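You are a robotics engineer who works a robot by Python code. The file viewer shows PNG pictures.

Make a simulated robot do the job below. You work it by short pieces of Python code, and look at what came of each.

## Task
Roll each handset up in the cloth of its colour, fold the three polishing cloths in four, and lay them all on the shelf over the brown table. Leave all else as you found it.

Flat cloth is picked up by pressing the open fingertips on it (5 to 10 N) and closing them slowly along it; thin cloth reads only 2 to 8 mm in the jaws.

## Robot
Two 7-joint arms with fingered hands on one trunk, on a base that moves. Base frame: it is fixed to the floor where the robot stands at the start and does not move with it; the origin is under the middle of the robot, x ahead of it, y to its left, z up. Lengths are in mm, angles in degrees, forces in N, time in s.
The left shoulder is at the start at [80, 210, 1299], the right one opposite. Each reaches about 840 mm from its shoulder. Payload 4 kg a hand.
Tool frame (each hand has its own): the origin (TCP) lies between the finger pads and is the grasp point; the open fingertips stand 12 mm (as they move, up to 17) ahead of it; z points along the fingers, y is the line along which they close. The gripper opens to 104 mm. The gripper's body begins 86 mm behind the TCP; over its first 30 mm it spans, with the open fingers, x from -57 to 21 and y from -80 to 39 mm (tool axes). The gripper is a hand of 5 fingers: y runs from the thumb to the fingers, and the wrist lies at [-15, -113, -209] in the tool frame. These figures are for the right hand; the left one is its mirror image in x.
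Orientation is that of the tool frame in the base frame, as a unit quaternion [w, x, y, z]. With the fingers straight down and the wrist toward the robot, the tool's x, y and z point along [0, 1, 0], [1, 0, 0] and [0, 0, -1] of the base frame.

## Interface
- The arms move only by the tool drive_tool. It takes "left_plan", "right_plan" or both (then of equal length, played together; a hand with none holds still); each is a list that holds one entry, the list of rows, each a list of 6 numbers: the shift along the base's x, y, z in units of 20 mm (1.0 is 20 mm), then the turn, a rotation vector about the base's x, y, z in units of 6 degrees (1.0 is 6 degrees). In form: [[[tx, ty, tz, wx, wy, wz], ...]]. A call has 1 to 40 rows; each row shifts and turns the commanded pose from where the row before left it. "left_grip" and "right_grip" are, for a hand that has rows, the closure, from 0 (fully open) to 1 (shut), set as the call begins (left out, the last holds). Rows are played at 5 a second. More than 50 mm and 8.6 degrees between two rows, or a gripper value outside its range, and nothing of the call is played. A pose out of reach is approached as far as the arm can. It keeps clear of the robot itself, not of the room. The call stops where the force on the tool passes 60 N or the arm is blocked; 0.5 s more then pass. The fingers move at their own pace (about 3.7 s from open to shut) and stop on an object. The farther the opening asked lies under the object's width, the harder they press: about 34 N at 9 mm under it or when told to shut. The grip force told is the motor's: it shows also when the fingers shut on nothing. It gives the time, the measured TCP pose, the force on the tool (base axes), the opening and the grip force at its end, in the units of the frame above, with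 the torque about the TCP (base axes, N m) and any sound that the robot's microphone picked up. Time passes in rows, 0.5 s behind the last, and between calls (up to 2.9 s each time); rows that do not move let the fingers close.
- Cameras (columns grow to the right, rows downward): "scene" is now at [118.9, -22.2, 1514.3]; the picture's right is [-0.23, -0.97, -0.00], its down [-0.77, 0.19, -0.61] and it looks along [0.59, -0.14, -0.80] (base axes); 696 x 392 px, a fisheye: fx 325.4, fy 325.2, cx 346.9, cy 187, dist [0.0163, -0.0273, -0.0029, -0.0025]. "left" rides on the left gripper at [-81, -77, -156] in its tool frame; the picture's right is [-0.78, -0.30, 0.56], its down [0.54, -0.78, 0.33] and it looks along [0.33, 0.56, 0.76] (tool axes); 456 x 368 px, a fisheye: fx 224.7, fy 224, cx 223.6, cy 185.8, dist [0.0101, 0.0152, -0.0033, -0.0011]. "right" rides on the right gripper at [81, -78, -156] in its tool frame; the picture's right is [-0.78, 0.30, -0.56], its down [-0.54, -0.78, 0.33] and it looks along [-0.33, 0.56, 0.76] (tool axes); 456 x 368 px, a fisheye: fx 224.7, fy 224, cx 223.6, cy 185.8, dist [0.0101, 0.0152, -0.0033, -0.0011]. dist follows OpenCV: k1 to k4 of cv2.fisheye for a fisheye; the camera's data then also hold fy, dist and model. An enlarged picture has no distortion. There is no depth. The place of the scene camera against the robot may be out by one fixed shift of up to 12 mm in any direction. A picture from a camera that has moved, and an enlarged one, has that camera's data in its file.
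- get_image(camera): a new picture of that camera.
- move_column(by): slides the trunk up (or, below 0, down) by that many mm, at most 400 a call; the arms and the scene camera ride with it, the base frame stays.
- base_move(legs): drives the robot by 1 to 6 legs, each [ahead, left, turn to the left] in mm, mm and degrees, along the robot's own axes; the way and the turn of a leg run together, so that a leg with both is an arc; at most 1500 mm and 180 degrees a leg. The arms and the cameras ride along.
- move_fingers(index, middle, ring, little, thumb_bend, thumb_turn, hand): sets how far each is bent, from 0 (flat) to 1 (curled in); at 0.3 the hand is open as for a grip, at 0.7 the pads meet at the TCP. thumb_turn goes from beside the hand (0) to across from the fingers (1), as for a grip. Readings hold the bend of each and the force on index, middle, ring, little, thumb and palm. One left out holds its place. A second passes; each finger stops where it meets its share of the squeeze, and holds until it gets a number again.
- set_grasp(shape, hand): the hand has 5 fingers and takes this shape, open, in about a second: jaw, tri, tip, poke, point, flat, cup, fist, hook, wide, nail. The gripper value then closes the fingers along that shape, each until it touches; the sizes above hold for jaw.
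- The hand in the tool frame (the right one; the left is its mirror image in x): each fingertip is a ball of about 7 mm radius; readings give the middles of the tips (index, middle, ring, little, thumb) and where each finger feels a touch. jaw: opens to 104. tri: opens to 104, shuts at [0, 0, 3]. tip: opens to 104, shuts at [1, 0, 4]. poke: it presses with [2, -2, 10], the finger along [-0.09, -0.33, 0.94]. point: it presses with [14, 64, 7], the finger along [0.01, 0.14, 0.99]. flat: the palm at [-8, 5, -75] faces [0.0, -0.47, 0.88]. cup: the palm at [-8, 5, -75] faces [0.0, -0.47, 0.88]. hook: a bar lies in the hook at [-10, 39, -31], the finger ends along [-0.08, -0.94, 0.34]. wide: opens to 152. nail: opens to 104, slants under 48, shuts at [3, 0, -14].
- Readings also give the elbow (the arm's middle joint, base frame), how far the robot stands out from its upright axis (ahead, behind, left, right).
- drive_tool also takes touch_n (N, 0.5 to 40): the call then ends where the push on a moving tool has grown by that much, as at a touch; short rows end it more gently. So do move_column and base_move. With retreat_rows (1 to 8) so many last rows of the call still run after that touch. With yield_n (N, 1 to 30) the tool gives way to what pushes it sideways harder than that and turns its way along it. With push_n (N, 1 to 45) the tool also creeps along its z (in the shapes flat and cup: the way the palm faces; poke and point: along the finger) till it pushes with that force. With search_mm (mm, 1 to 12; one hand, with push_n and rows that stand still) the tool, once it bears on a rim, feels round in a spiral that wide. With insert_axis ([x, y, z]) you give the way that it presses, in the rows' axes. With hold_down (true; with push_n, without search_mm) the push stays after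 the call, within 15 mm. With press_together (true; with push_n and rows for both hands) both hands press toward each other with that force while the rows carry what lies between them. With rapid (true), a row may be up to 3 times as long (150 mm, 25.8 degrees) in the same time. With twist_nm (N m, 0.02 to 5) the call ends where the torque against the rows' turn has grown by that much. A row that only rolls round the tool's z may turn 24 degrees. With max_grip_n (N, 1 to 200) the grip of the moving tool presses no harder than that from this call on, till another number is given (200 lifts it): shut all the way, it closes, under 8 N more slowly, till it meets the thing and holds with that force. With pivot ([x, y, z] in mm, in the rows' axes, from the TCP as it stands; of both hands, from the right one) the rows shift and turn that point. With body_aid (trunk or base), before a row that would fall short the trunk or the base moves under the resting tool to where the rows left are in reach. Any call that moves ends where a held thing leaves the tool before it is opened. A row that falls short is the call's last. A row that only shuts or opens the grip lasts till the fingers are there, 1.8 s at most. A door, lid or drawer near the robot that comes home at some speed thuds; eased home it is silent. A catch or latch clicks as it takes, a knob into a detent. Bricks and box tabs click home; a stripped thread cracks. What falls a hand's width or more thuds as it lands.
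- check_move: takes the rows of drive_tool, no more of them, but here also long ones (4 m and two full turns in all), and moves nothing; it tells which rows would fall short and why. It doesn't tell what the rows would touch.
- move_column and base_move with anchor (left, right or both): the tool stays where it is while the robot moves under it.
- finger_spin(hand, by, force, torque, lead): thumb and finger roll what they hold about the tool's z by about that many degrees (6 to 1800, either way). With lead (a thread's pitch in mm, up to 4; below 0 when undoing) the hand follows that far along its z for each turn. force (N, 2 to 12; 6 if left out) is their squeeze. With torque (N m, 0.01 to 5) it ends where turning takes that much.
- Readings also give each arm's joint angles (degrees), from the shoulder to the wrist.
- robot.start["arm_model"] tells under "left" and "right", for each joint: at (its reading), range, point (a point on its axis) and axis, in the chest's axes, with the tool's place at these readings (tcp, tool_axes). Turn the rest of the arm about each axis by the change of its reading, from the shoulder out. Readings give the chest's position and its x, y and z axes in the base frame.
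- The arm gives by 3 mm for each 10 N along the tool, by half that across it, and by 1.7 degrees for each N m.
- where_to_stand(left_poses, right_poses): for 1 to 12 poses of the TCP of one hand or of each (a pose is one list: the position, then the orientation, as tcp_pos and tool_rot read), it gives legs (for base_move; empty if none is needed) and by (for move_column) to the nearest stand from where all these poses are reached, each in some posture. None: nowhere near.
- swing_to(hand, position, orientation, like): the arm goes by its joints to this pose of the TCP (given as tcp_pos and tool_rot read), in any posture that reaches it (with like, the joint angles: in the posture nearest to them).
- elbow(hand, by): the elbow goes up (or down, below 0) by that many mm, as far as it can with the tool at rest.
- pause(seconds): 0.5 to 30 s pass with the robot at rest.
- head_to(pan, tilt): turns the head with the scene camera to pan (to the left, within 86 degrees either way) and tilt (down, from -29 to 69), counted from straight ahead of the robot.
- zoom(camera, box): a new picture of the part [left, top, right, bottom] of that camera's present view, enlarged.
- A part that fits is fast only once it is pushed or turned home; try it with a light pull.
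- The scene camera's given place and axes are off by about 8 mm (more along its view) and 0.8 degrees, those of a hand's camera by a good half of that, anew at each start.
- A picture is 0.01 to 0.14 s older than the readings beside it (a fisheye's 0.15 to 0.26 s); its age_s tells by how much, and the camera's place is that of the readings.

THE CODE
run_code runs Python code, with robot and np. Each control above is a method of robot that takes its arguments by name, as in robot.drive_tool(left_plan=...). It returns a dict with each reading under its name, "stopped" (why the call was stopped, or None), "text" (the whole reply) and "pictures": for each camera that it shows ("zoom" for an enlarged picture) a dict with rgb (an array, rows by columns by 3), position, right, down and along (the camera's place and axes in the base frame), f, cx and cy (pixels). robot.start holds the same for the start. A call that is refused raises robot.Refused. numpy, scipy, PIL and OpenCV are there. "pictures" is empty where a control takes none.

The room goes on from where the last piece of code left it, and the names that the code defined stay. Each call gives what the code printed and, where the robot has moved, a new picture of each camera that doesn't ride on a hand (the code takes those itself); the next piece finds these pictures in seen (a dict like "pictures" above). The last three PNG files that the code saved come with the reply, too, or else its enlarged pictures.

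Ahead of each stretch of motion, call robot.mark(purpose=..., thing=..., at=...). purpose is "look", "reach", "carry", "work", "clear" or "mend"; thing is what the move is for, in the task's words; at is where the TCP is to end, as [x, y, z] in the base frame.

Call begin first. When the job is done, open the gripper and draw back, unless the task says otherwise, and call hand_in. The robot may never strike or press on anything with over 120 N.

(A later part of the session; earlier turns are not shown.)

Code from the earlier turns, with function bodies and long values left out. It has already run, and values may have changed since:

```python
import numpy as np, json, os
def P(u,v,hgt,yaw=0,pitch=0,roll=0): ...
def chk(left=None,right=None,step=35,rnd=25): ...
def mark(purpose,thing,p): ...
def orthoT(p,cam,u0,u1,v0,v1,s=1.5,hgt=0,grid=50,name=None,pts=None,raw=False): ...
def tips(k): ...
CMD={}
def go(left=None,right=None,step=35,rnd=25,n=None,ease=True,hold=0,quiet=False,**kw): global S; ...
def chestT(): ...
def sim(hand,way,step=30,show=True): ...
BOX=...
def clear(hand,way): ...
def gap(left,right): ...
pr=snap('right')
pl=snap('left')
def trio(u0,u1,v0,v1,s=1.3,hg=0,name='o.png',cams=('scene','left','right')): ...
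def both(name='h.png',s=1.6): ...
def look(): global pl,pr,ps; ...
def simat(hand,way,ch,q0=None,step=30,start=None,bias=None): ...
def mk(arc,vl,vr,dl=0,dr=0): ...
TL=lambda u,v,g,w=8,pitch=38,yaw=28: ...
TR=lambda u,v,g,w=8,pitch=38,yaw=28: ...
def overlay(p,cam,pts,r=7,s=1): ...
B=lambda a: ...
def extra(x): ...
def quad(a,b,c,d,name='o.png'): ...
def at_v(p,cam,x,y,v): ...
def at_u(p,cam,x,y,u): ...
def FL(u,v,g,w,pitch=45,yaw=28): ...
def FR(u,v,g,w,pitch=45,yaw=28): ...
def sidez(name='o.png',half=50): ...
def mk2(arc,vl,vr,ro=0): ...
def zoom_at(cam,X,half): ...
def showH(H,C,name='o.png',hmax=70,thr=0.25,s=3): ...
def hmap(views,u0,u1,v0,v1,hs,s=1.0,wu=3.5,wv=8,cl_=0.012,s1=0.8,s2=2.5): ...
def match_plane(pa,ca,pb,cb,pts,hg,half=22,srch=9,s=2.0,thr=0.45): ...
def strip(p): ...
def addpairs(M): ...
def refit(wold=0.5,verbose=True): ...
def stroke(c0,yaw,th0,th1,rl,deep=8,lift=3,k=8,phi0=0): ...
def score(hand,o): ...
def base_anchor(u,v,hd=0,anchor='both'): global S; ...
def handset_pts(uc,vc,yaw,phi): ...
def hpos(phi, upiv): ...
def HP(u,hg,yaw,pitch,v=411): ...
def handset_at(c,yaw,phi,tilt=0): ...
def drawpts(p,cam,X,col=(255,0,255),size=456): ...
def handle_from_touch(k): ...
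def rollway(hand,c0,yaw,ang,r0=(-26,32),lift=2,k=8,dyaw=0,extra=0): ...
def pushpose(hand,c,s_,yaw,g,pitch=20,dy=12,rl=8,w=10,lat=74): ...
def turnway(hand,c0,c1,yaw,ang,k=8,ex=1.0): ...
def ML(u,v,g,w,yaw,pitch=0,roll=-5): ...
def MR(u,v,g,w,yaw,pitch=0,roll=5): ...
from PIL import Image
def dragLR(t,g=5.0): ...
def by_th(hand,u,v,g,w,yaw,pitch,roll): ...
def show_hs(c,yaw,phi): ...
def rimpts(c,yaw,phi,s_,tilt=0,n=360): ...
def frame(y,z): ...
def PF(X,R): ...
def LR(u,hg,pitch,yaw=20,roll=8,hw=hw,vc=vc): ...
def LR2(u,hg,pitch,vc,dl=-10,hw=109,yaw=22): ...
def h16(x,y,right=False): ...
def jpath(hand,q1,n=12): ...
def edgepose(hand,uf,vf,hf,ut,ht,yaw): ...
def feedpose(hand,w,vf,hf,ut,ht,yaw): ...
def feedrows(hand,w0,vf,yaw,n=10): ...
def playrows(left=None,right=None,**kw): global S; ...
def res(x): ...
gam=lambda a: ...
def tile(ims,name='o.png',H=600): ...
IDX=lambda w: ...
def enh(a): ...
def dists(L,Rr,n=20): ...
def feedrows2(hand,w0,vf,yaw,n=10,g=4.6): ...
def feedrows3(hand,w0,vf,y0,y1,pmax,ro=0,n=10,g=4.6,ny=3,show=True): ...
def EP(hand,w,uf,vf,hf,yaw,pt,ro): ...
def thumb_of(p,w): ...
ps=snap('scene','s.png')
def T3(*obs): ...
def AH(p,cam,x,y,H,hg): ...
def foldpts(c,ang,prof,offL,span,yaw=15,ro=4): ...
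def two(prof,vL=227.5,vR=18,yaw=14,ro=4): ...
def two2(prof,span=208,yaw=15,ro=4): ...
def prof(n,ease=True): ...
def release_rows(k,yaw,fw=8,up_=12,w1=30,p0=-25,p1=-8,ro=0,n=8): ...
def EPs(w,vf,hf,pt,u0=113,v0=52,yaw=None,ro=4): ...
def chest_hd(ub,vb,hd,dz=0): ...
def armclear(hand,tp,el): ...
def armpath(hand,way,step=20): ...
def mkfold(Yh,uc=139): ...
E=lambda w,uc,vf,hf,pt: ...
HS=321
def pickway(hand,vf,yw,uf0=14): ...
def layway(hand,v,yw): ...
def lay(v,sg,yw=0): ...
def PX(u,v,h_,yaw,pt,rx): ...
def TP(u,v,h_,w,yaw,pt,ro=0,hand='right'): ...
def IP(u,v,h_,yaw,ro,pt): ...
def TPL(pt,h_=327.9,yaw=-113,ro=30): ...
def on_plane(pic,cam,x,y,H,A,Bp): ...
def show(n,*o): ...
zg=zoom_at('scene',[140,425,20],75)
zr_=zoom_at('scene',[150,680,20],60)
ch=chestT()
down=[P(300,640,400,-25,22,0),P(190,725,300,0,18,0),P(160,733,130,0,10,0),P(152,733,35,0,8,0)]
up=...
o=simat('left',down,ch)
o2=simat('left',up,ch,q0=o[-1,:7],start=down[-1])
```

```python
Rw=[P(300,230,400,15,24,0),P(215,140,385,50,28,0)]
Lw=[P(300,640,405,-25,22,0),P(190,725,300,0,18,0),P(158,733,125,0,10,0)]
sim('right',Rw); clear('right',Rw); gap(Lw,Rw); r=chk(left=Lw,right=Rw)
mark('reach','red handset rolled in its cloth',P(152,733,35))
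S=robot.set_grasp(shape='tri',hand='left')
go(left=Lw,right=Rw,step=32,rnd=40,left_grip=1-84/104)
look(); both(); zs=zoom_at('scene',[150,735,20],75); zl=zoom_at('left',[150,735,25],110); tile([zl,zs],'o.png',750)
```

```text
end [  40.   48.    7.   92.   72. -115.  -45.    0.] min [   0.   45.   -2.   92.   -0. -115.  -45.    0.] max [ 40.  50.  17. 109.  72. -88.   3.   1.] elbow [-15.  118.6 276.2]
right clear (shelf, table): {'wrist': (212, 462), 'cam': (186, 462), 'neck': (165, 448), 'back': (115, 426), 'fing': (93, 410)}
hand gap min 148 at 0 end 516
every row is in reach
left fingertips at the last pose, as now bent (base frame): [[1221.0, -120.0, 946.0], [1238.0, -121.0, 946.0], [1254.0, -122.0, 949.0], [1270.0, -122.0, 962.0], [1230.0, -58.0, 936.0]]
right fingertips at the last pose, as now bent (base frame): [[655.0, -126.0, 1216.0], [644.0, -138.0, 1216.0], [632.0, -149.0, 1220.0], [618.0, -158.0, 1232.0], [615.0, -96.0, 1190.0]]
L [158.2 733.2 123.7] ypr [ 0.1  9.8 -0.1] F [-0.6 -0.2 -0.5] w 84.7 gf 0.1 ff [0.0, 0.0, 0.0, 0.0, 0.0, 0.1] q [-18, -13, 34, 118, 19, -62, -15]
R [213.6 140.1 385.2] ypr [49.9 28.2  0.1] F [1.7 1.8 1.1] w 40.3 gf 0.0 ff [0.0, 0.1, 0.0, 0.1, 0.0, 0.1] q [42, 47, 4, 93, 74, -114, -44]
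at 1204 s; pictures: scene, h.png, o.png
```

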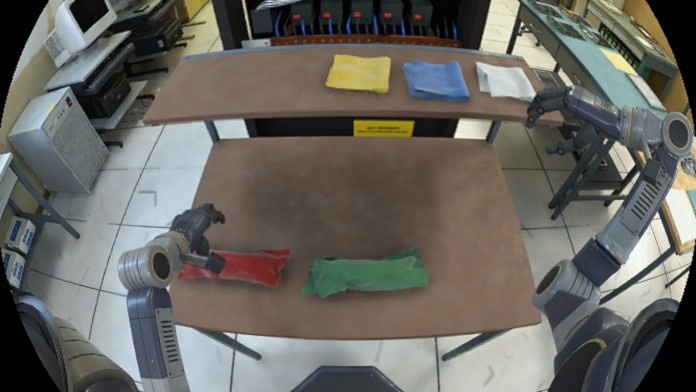

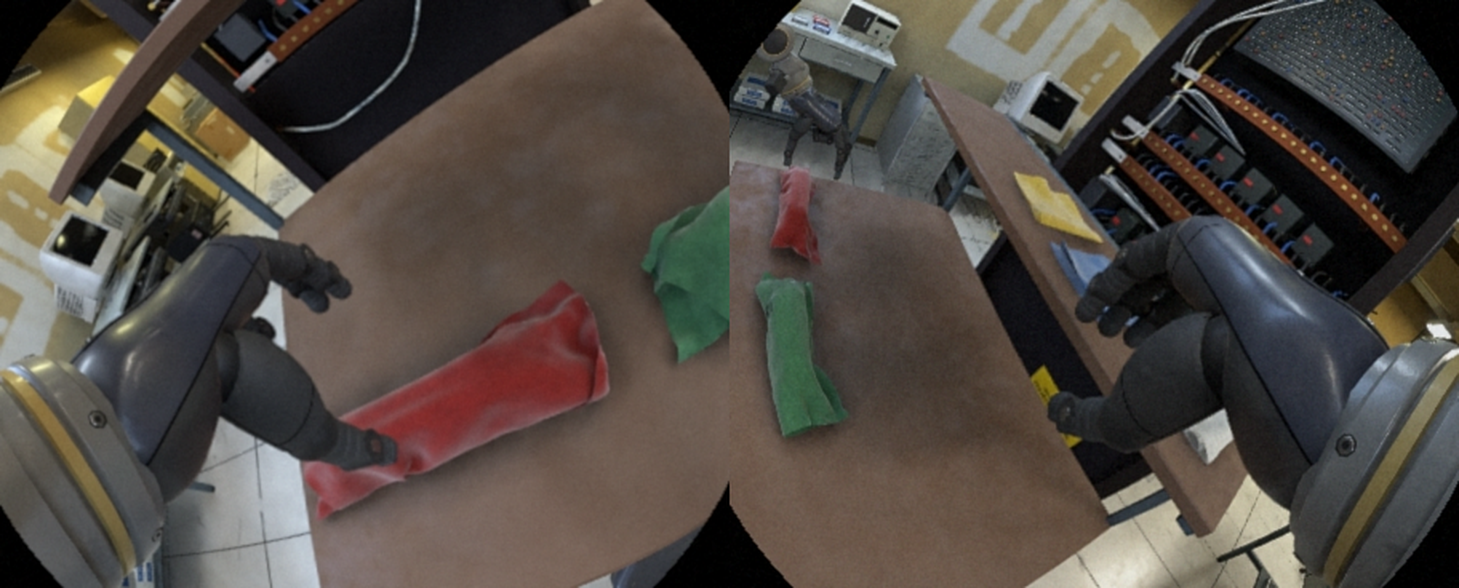

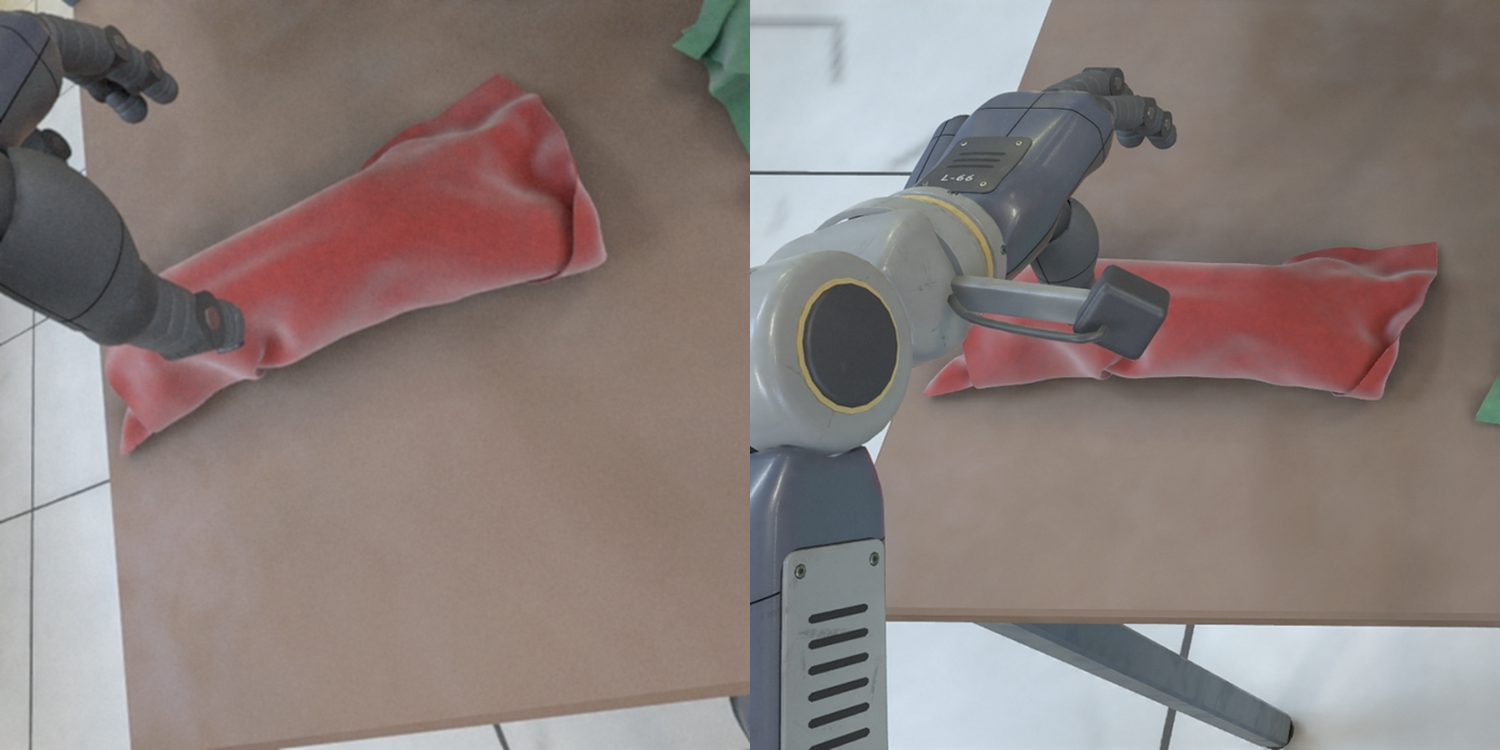

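```python
zr=zoom_at('right',[150,720,50],38); zr2=zoom_at('right',[140,420,25],60)
tile([zr,zr2],'o.png',750)
a=orthoT(pl,'left',70,240,570,900,2.6,45,20); b=orthoT(zs,'scene',70,240,570,900,2.6,45,20); c=orthoT(zr,'right',70,240,570,900,2.6,45,20)
Image.fromarray(np.vstack([gam(np.array(x)) for x in (a,b,c)])).save('o2.png'); print(tips('left'))
```

```text
[[207.5 724.5 127.4]
 [207.1 742.7 127.8]
 [142.3 758.4 176.4]
 [140.  769.1 183.1]
 [108.5 732.9 111.8]]
at 1204 s; pictures: o.png, o2.png
```

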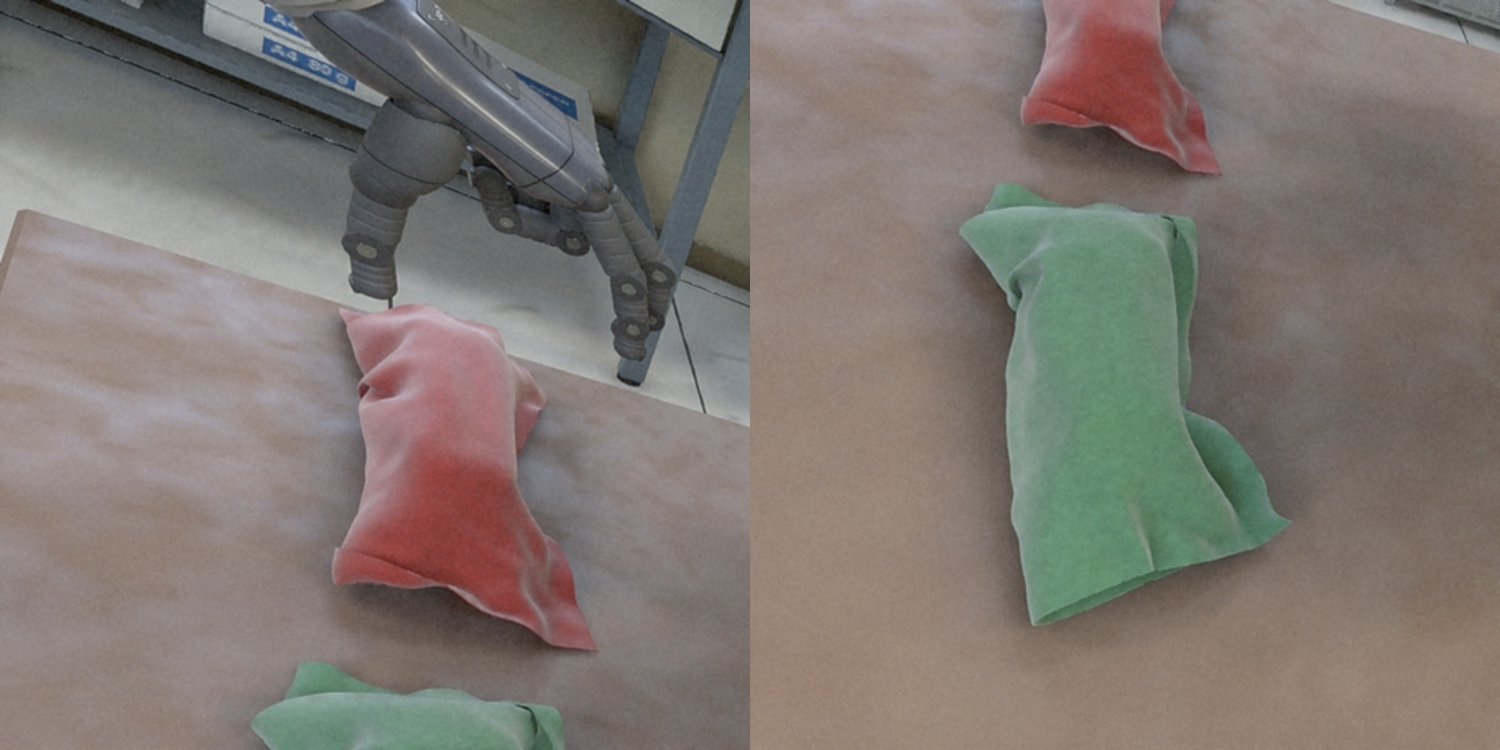

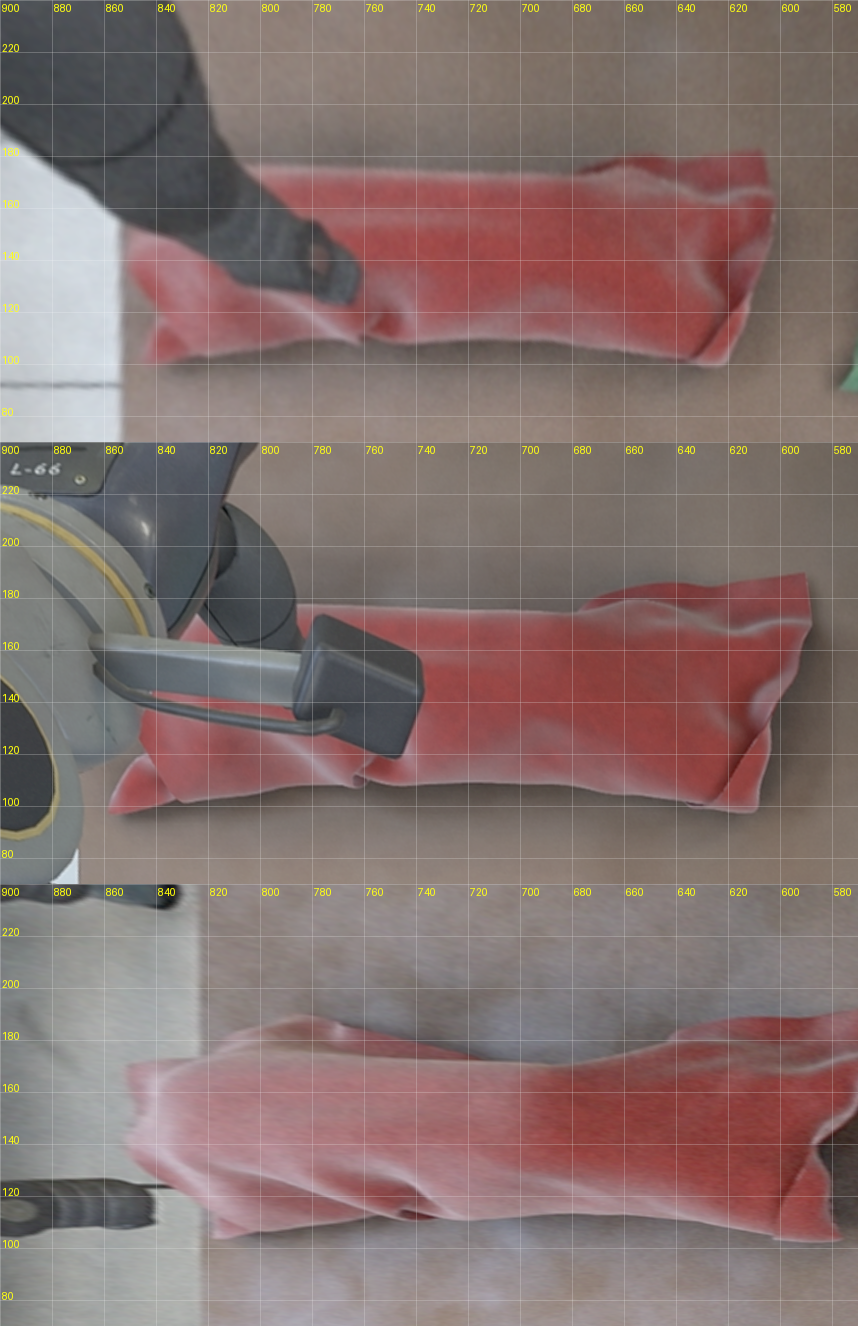

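```python
go(left=[P(149,733,80,-1.5,8,0),P(147,733,36,-1.5,8,0)],step=18,rnd=15)
look(); z0=zoom_at('right',[150,720,50],30)
rows=[P(147+5.5*min(1,(i+1)/8),733,36-1*min(1,(i+1)/8),-1.5,8,0) for i in range(13)]
playrows(left=rows,left_grip=1,max_grip_n=22)
print(tips('left'))
look(); zr=zoom_at('right',[150,720,50],30); zl=zoom_at('left',[150,725,25],100); tile([z0,zr,zl],'o.png',620)
```

```text
L [146.9 733.1  35.3] ypr [-1.3  7.8 -0. ] F [-0.9  0.5 -1.6] w 84.7 gf 0.0 ff [0.0, 0.0, 0.0, 0.0, 0.0, 0.1] q [-18, -18, 31, 105, 23, -46, -19]
L [152.  733.8  35.4] ypr [-1.3  7.7 -0.1] F [-0.6 -0.7  0.5] w 19.0 gf 22.3 ff [0.2, 0.1, 0.0, 0.0, 0.3, 0.0] q [-18, -17, 31, 104, 22, -46, -20]
[[167.6 724.1  33.9]
 [169.3 741.1  33.1]
 [139.3 758.4  98.5]
 [137.9 771.5 104.4]
 [126.3 735.4  27.7]]
at 1212 s; pictures: scene, o.png
```

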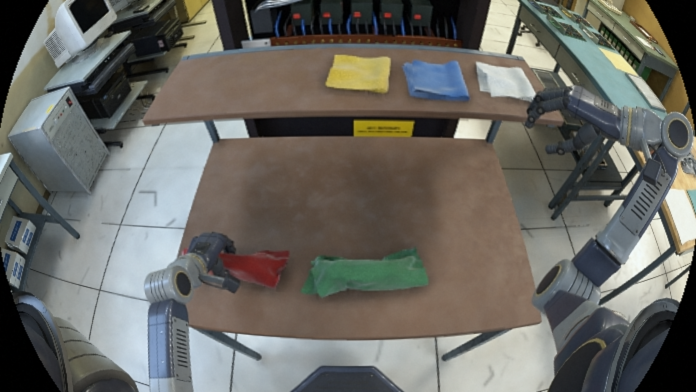

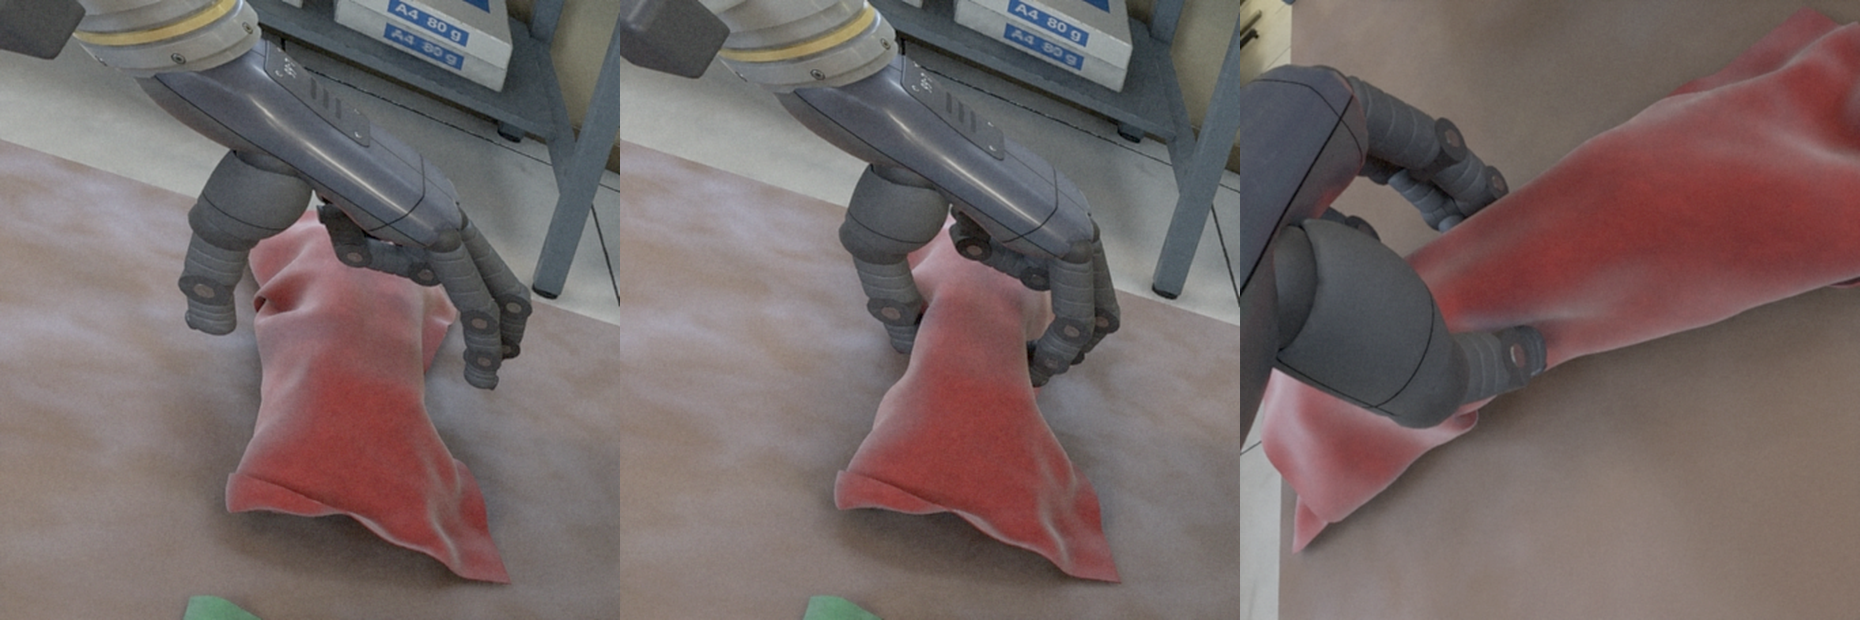

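```python
mark('carry','red handset rolled in its cloth',P(495,715,HS+39))
go(left=[P(154,733,70,-1.5,9,0),P(168,731,150,-1.5,14,0)],step=14,rnd=20,hold=2)
print(tips('left'))
look(); zr=zoom_at('right',[165,700,120],42); zl=zoom_at('left',[165,715,120],130); zs=zoom_at('scene',[165,730,120],85); tile([zr,zl,zs],'o.png',620)
```

```text
L [167.8 731.5 149.4] ypr [-1.4 13.6  0.1] F [-0.6  0.5 -3.5] w 18.6 gf 22.0 ff [0.2, 0.1, 0.1, 0.0, 0.5, 0.0] q [-16, -12, 35, 120, 22, -62, -18]
[[183.4 721.9 149.5]
 [185.  741.  149.3]
 [148.7 756.2 210.8]
 [146.7 769.3 216.6]
 [140.8 732.8 138.4]]
at 1214 s; pictures: scene, o.png
```

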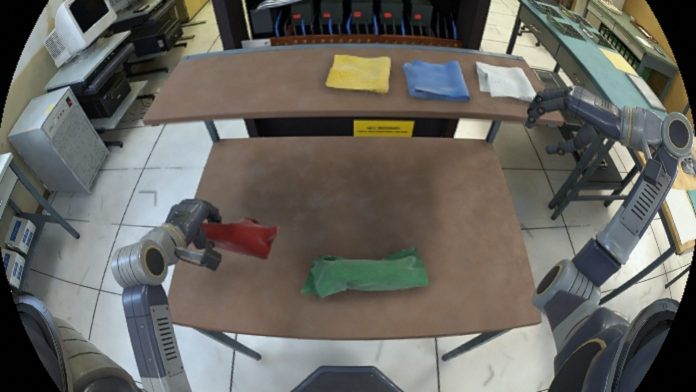

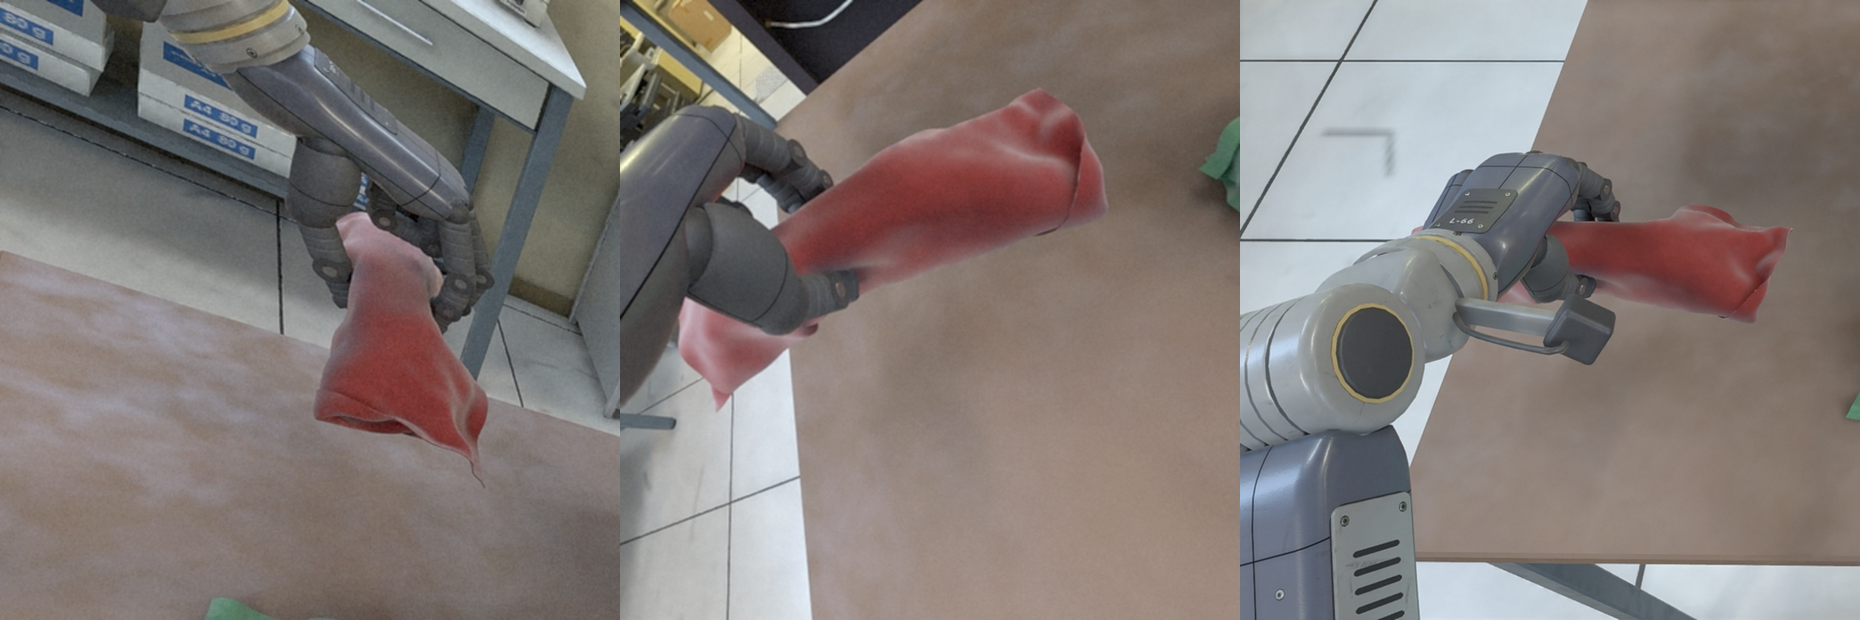

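```python
up=[P(205,730,300,-1.5,22,0),P(255,725,435,-1.5,27,0),P(400,718,432,-1.5,20,0),P(484,715,HS+80,-1.5,10,0)]
sim('left',up+[P(512,715,HS+39,-1.5,8,0)]); clear('left',up)
go(left=up,step=22,rnd=50)
look(); zr=zoom_at('right',[484,700,HS+50],36); zl=zoom_at('left',[484,700,HS+50],130); tile([zr,zl],'o.png',700)
```

```text
end [  0.  79.  20.  36. -10. -69. -14.   0.] min [ -16.  -11.   20.   36.  -10. -106.  -24.    0.] max [  0.  79.  39. 129.  22. -62. -14.   0.] elbow [110.3 665.4 418.1]
left clear (shelf, table): {'wrist': (211, 270), 'cam': (196, 258), 'neck': (178, 241), 'back': (129, 198), 'fing': (91, 170)}
L [484.  715.8 399.7] ypr [-1.3  9.9  0. ] F [ 0.4 -0.1 -3.1] w 18.6 gf 22.2 ff [0.3, 0.0, 0.1, 0.0, 0.5, 0.0] q [-1, 76, 19, 50, -9, -79, -15]
at 1220 s; pictures: scene, o.png
```

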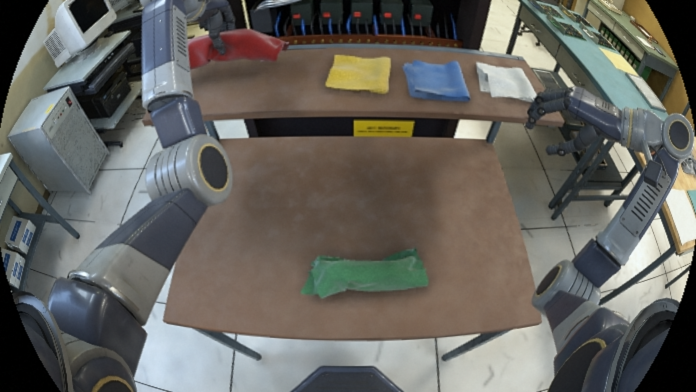

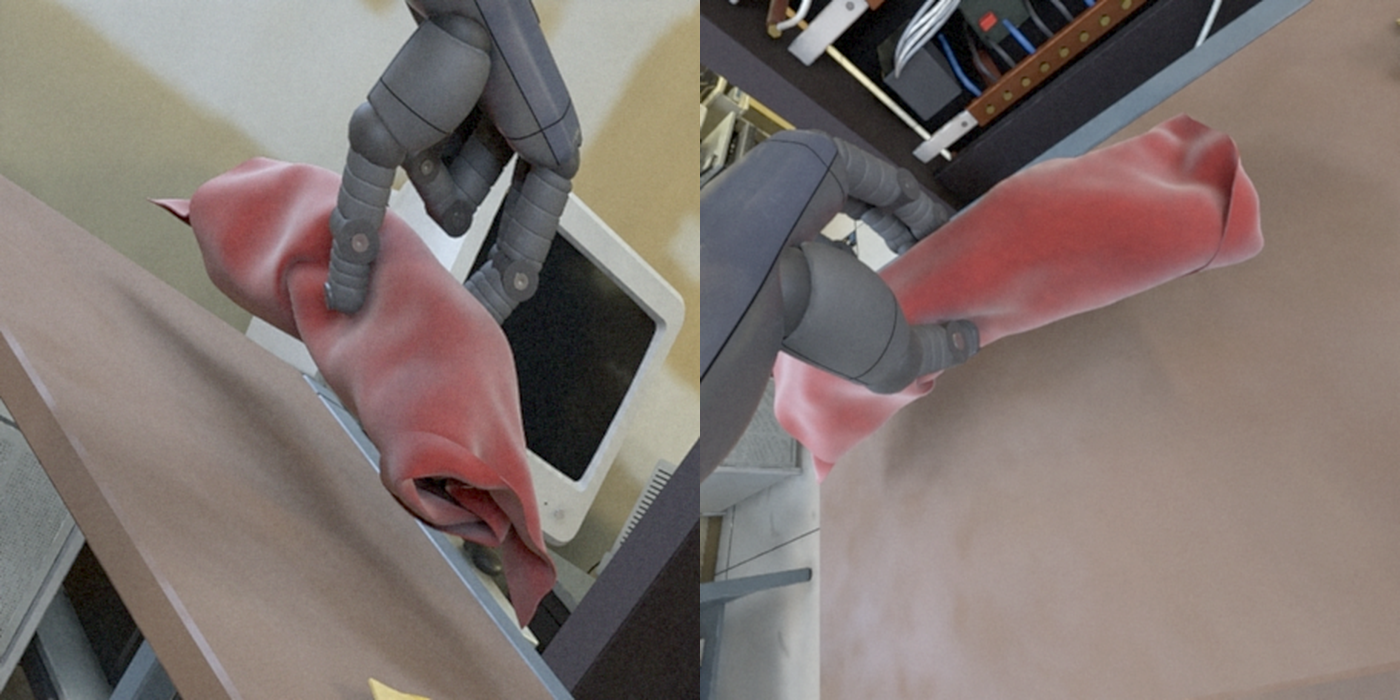

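```python
go(left=[P(497,715,HS+55,-1.5,8.5,0),P(510,715,HS+42,-1.5,8,0)],step=9,rnd=10)
go(left=[P(512,715,HS+34.5,-1.5,8,0)],n=5,ease=False,touch_n=5)
look(); zr=zoom_at('right',[510,700,HS+35],32); zl=zoom_at('left',[510,700,HS+30],120); tile([zr,zl],'o.png',700)
```

```text
L [510.5 715.2 362.1] ypr [-1.3  7.6 -0.2] F [-1.2 -0.4 -3.7] w 18.6 gf 21.9 ff [0.2, 0.0, 0.0, 0.0, 0.5, 0.0] q [0, 78, 19, 38, -9, -71, -14]
L [511.6 715.6 356.5] ypr [-1.3  7.7 -0.1] F [ 0.5 -1.4 -2.2] w 18.6 gf 22.5 ff [0.2, 0.0, 0.0, 0.0, 0.5, 0.0] q [1, 78, 19, 38, -9, -70, -14]
at 1223 s; pictures: scene, o.png
```

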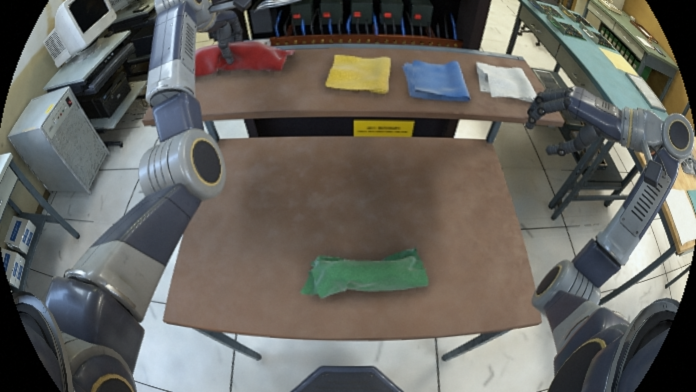

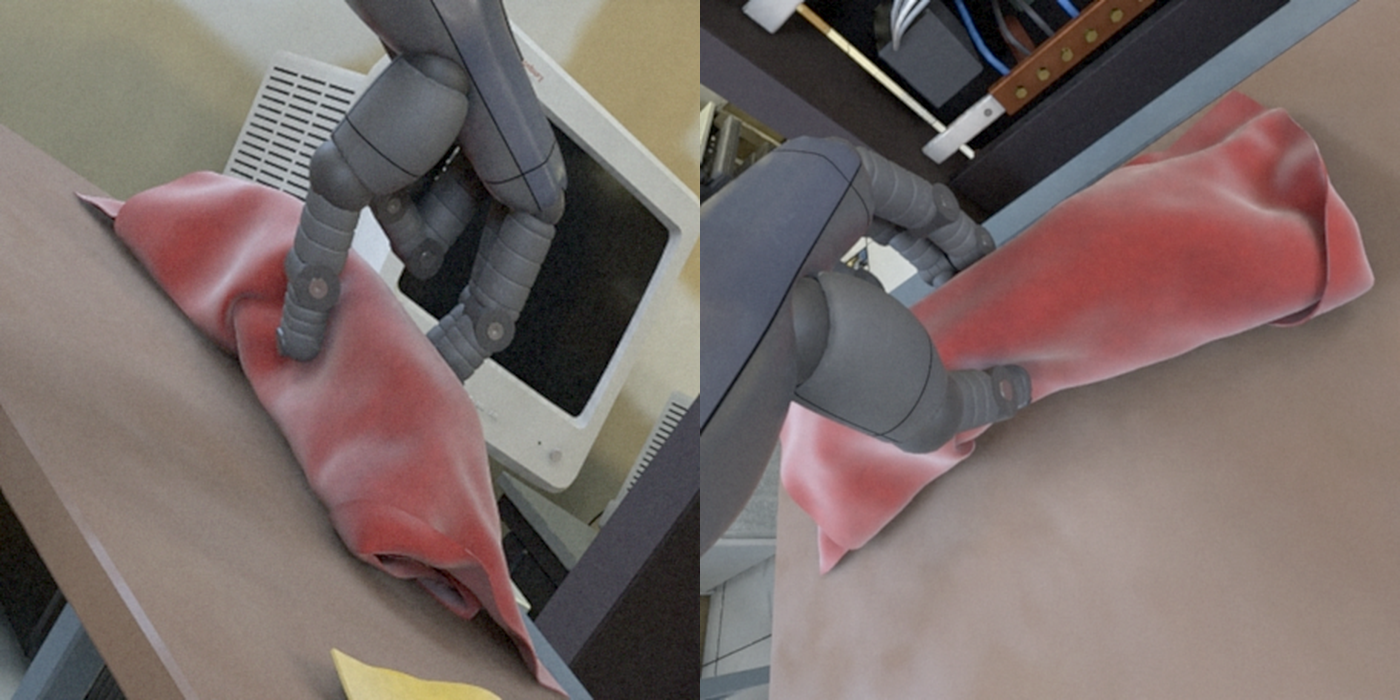

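```python
go(left=[P(512,715,HS+33.2,-1.5,8,0)],n=1,hold=1)
mark('clear','red handset rolled in its cloth',P(495,715,HS+105))
rows=[P(512-0.5*i,715,HS+33.2+0.6*i,-1.5,8,0) for i in range(9)]
rows+=[P(u_,715,HS+h_,-1.5,p_,0) for u_,h_,p_ in ((507,44,8.5),(506,56,9),(504,72,10),(500,88,11),(494,100,12),(490,105,13))]
sim('left',rows[8::2])
playrows(left=rows,left_grip=1-84/104)
look(); zr=zoom_at('right',[510,700,HS+35],32); zl=zoom_at('left',[510,700,HS+30],110); zs=zoom_at('scene',[510,715,HS+30],60); tile([zr,zl,zs],'o.png',620)
```

```text
L [511.7 715.5 355.7] ypr [-1.3  7.6 -0.1] F [ 0.3 -1.9  0.2] w 18.6 gf 22.3 ff [0.2, 0.0, 0.1, 0.0, 0.4, 0.1] q [1, 78, 19, 37, -9, -70, -14]
end [ -1.  79.  19.  49.  -9. -77. -15.   0.] min [ -1.  78.  19.  37.  -9. -77. -15.   0.] max [  1.  79.  19.  49.  -9. -69. -14.   0.] elbow [110.7 658.6 416.2]
L [489.3 715.3 424.8] ypr [-1.4 12.8  0. ] F [ 1.2  0.6 -1.4] w 81.7 gf 0.0 ff [0.0, 0.0, 0.1, 0.0, 0.1, 0.0] q [-1, 78, 19, 51, -8, -78, -15]
at 1228 s; pictures: scene, o.png
```

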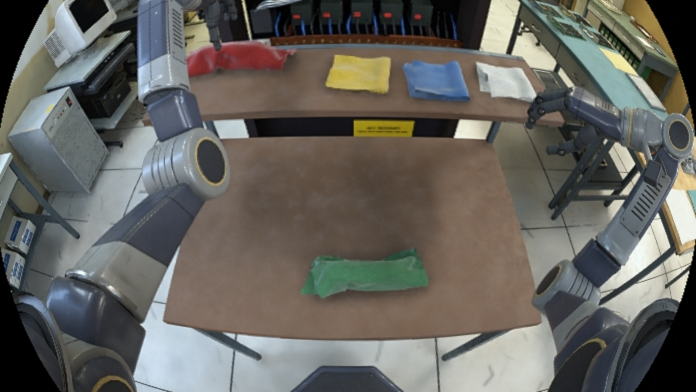

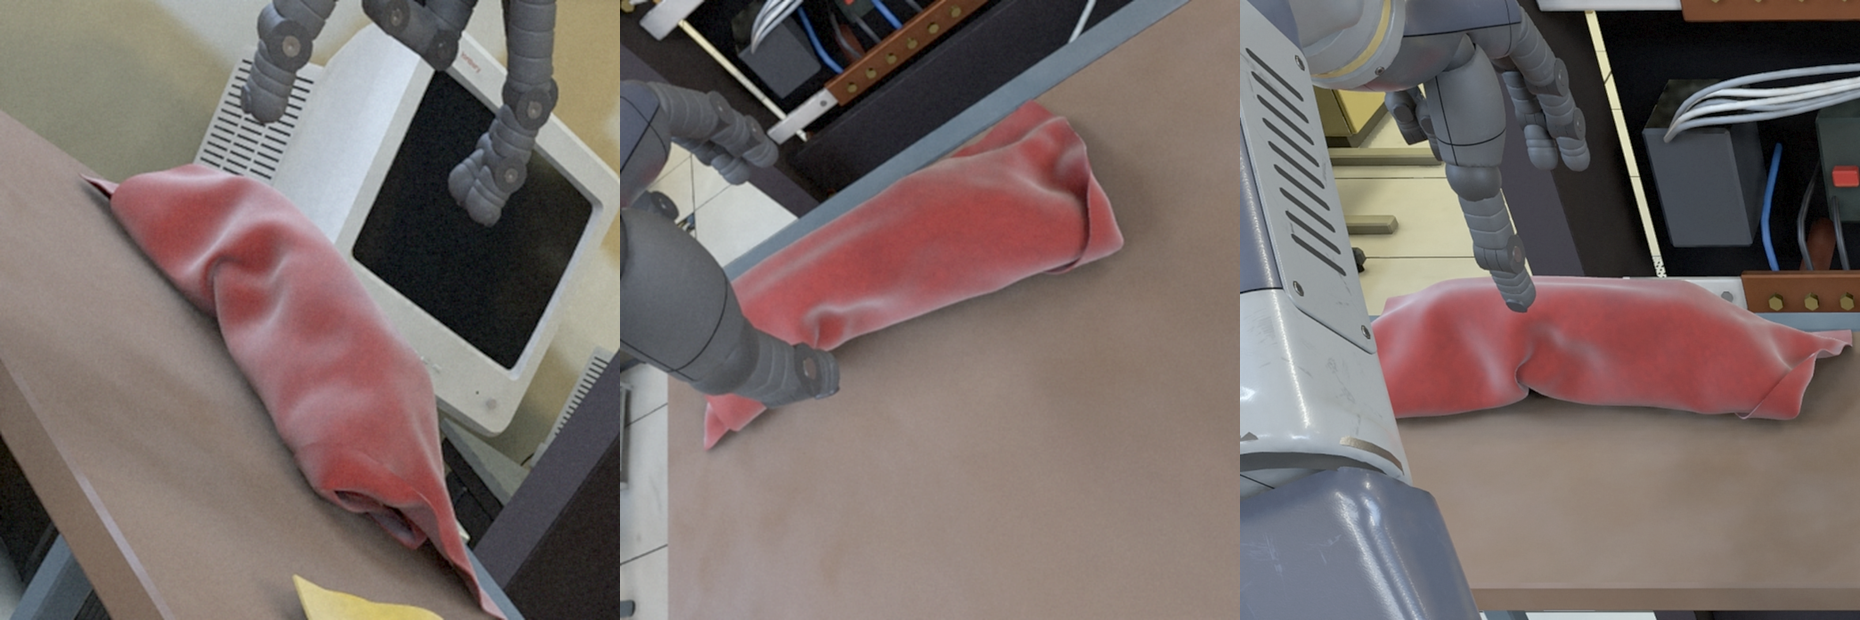

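```python
down=[P(290,640,425,-1.5,24,0),P(200,520,310,-1.5,20,0),P(150,430,160,-1.5,12,0),P(140,419,115,-1.5,10,0)]
rest=[P(135,419,35,-1.5,8,0),P(150,430,140,-1.5,14,0),P(205,560,300,-1.5,22,0),P(255,670,425,-1.5,27,0),P(370,712,HS+85,-1.5,14,0),P(398,715,HS+35,-1.5,8,0)]
o=simat('left',down+rest,chestT()); print(o[::4].round()); clear('left',down); gap(down+rest,[CMD['right']])
r=chk(left=down+rest,step=45)
```

```text
[[  -1.   79.   18.   49.   -8.  -77.  -15.    0.  111.  660.  416.]
 [  -9.   62.   19.   86.   -8.  -91.  -15.    0.   73.  624.  336.]
 [ -18.   48.   17.  115.  -10. -100.  -10.    0.   20.  599.  279.]
 [ -32.   30.   11.  124.  -20.  -95.    4.    0.  -69.  596.  223.]
 [ -44.   14.    4.  121.  -31.  -88.   25.    0. -140.  630.  198.]
 [ -51.    8.   -0.  109.  -36.  -81.   44.    0. -167.  654.  193.]
 [ -52.    2.   -1.   93.  -37.  -68.   58.    0. -184.  676.  193.]
 [ -52.    4.   -1.  106.  -38.  -76.   48.    0. -178.  668.  193.]
 [ -44.    6.    6.  122.  -30.  -80.   28.    0. -172.  659.  193.]
 [ -33.   19.   14.  129.  -17.  -88.    5.    0. -114.  622.  204.]
 [ -18.   41.   20.  126.   -7. -101.  -13.    0.   -7.  606.  255.]
 [  -8.   57.   21.   98.   -6.  -99.  -18.    0.   58.  628.  313.]
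 [  -5.   61.   21.   77.   -8.  -91.  -18.    0.   71.  642.  330.]]
left clear (shelf, table): {'wrist': (226, 246), 'cam': (210, 231), 'neck': (192, 213), 'back': (134, 164), 'fing': (90, 134)}
hand gap min 263 at 12 end 453
every row is in reach
left fingertips at the last pose, as now bent (base frame): [[1185.0, -376.0, 1179.0], [1203.0, -377.0, 1180.0], [1224.0, -315.0, 1230.0], [1235.0, -314.0, 1235.0], [1202.0, -279.0, 1166.0]]
at 1228 s; pictures: scene
```

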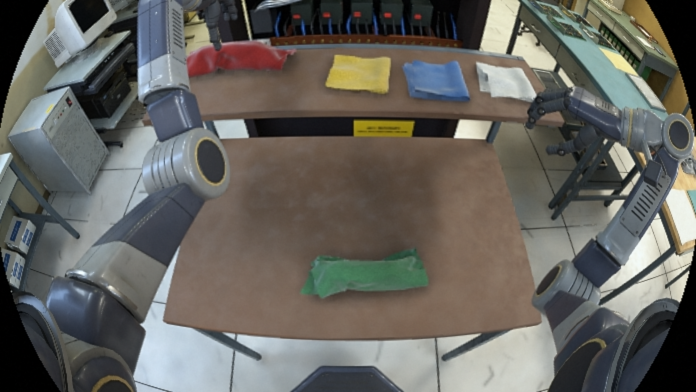

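```python
mark('reach','green handset rolled in its cloth',P(137,419,35))
go(left=down,step=32,rnd=45)
look(); zl=zoom_at('left',[140,420,25],120); zr=zoom_at('right',[140,420,50],60); tile([zl,zr],'o.png',700)
a=orthoT(pl,'left',60,230,260,590,2.6,45,20); b=orthoT(zg,'scene',60,230,260,590,2.6,45,20); c=orthoT(zr,'right',60,230,260,590,2.6,45,20)
Image.fromarray(np.vstack([gam(np.array(x)) for x in (a,b,c)])).save('o2.png'); print(tips('left'))
```

```text
L [139.1 419.6 114.7] ypr [-1.3  9.9  0.3] F [-0.1 -1.  -1.7] w 81.7 gf 0.1 ff [0.0, 0.1, 0.0, 0.1, 0.0, 0.1] q [-51, 5, -3, 102, -36, -78, 51]
[[187.7 409.4 119.6]
 [187.6 427.4 120.1]
 [123.8 444.9 167.6]
 [122.  455.2 173.6]
 [ 89.8 421.4 102.6]]
at 1234 s; pictures: scene, o.png, o2.png
```

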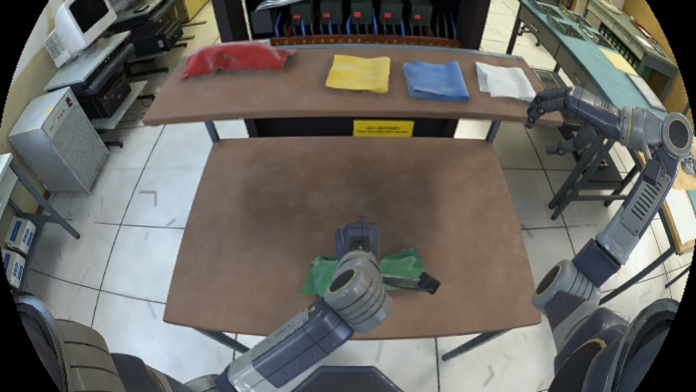

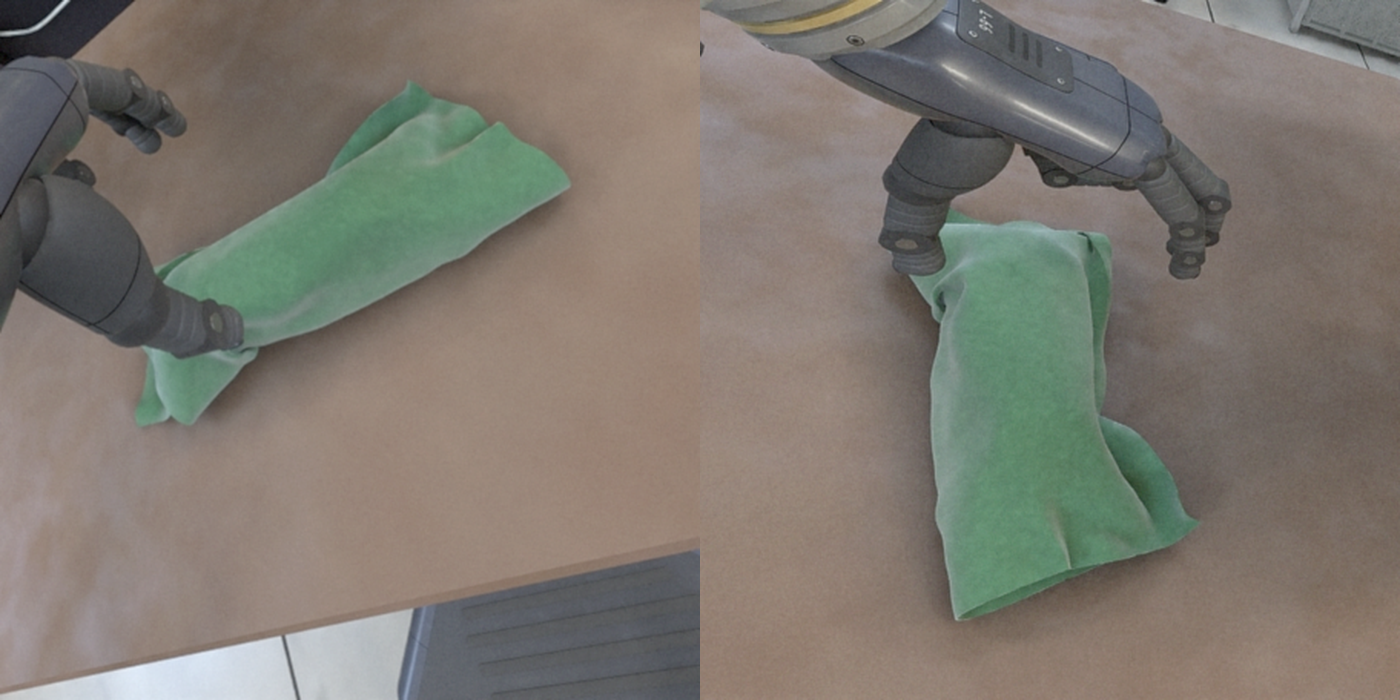

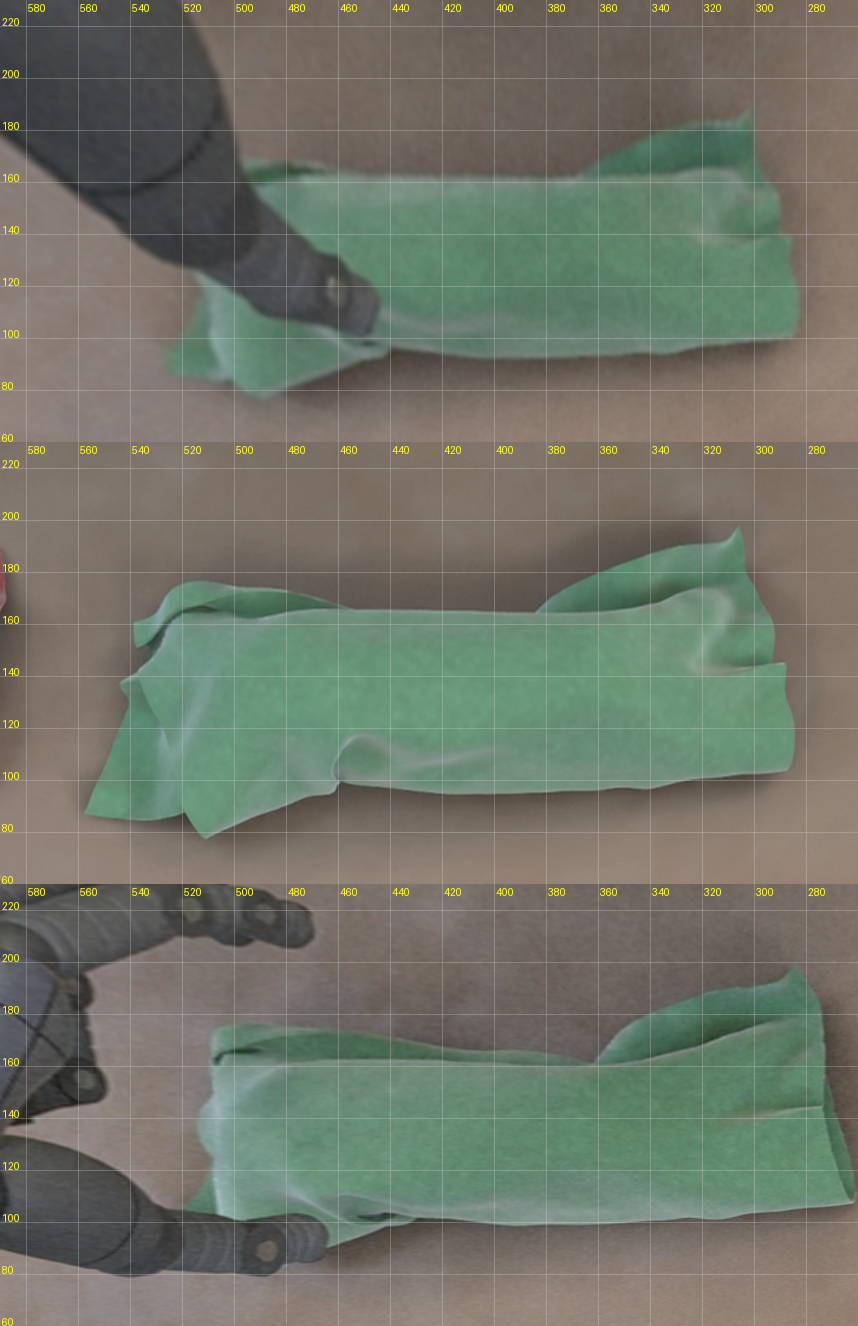

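```python
go(left=[P(135,419,75,-1.2,8,0),P(133,419,36,-1.2,8,0)],step=18,rnd=15)
rows=[P(133+6*min(1,(i+1)/8),419,36-1*min(1,(i+1)/8),-1.2,8,0) for i in range(13)]
playrows(left=rows,left_grip=1,max_grip_n=22)
print(tips('left'))
look(); zr=zoom_at('right',[140,420,50],55); zl=zoom_at('left',[140,410,25],110); tile([zr,zl],'o.png',700)
```

```text
L [132.6 420.1  35.7] ypr [-1.3  7.8  0.3] F [-1.  -0.4 -0.5] w 81.7 gf 0.0 ff [0.1, 0.0, 0.0, 0.0, 0.0, 0.1] q [-50, 2, -4, 91, -37, -67, 59]
L [138.  420.3  35.1] ypr [-1.3  7.6  0.3] F [-1.2 -1.2  2.2] w 20.9 gf 21.7 ff [0.3, 0.1, 0.1, 0.1, 0.9, 0.1] q [-49, 2, -3, 91, -37, -66, 58]
[[154.8 411.5  33.2]
 [154.5 428.6  32.5]
 [126.  445.1  99.4]
 [123.4 457.  105.2]
 [112.6 421.   28.4]]
at 1241 s; pictures: scene, o.png
```

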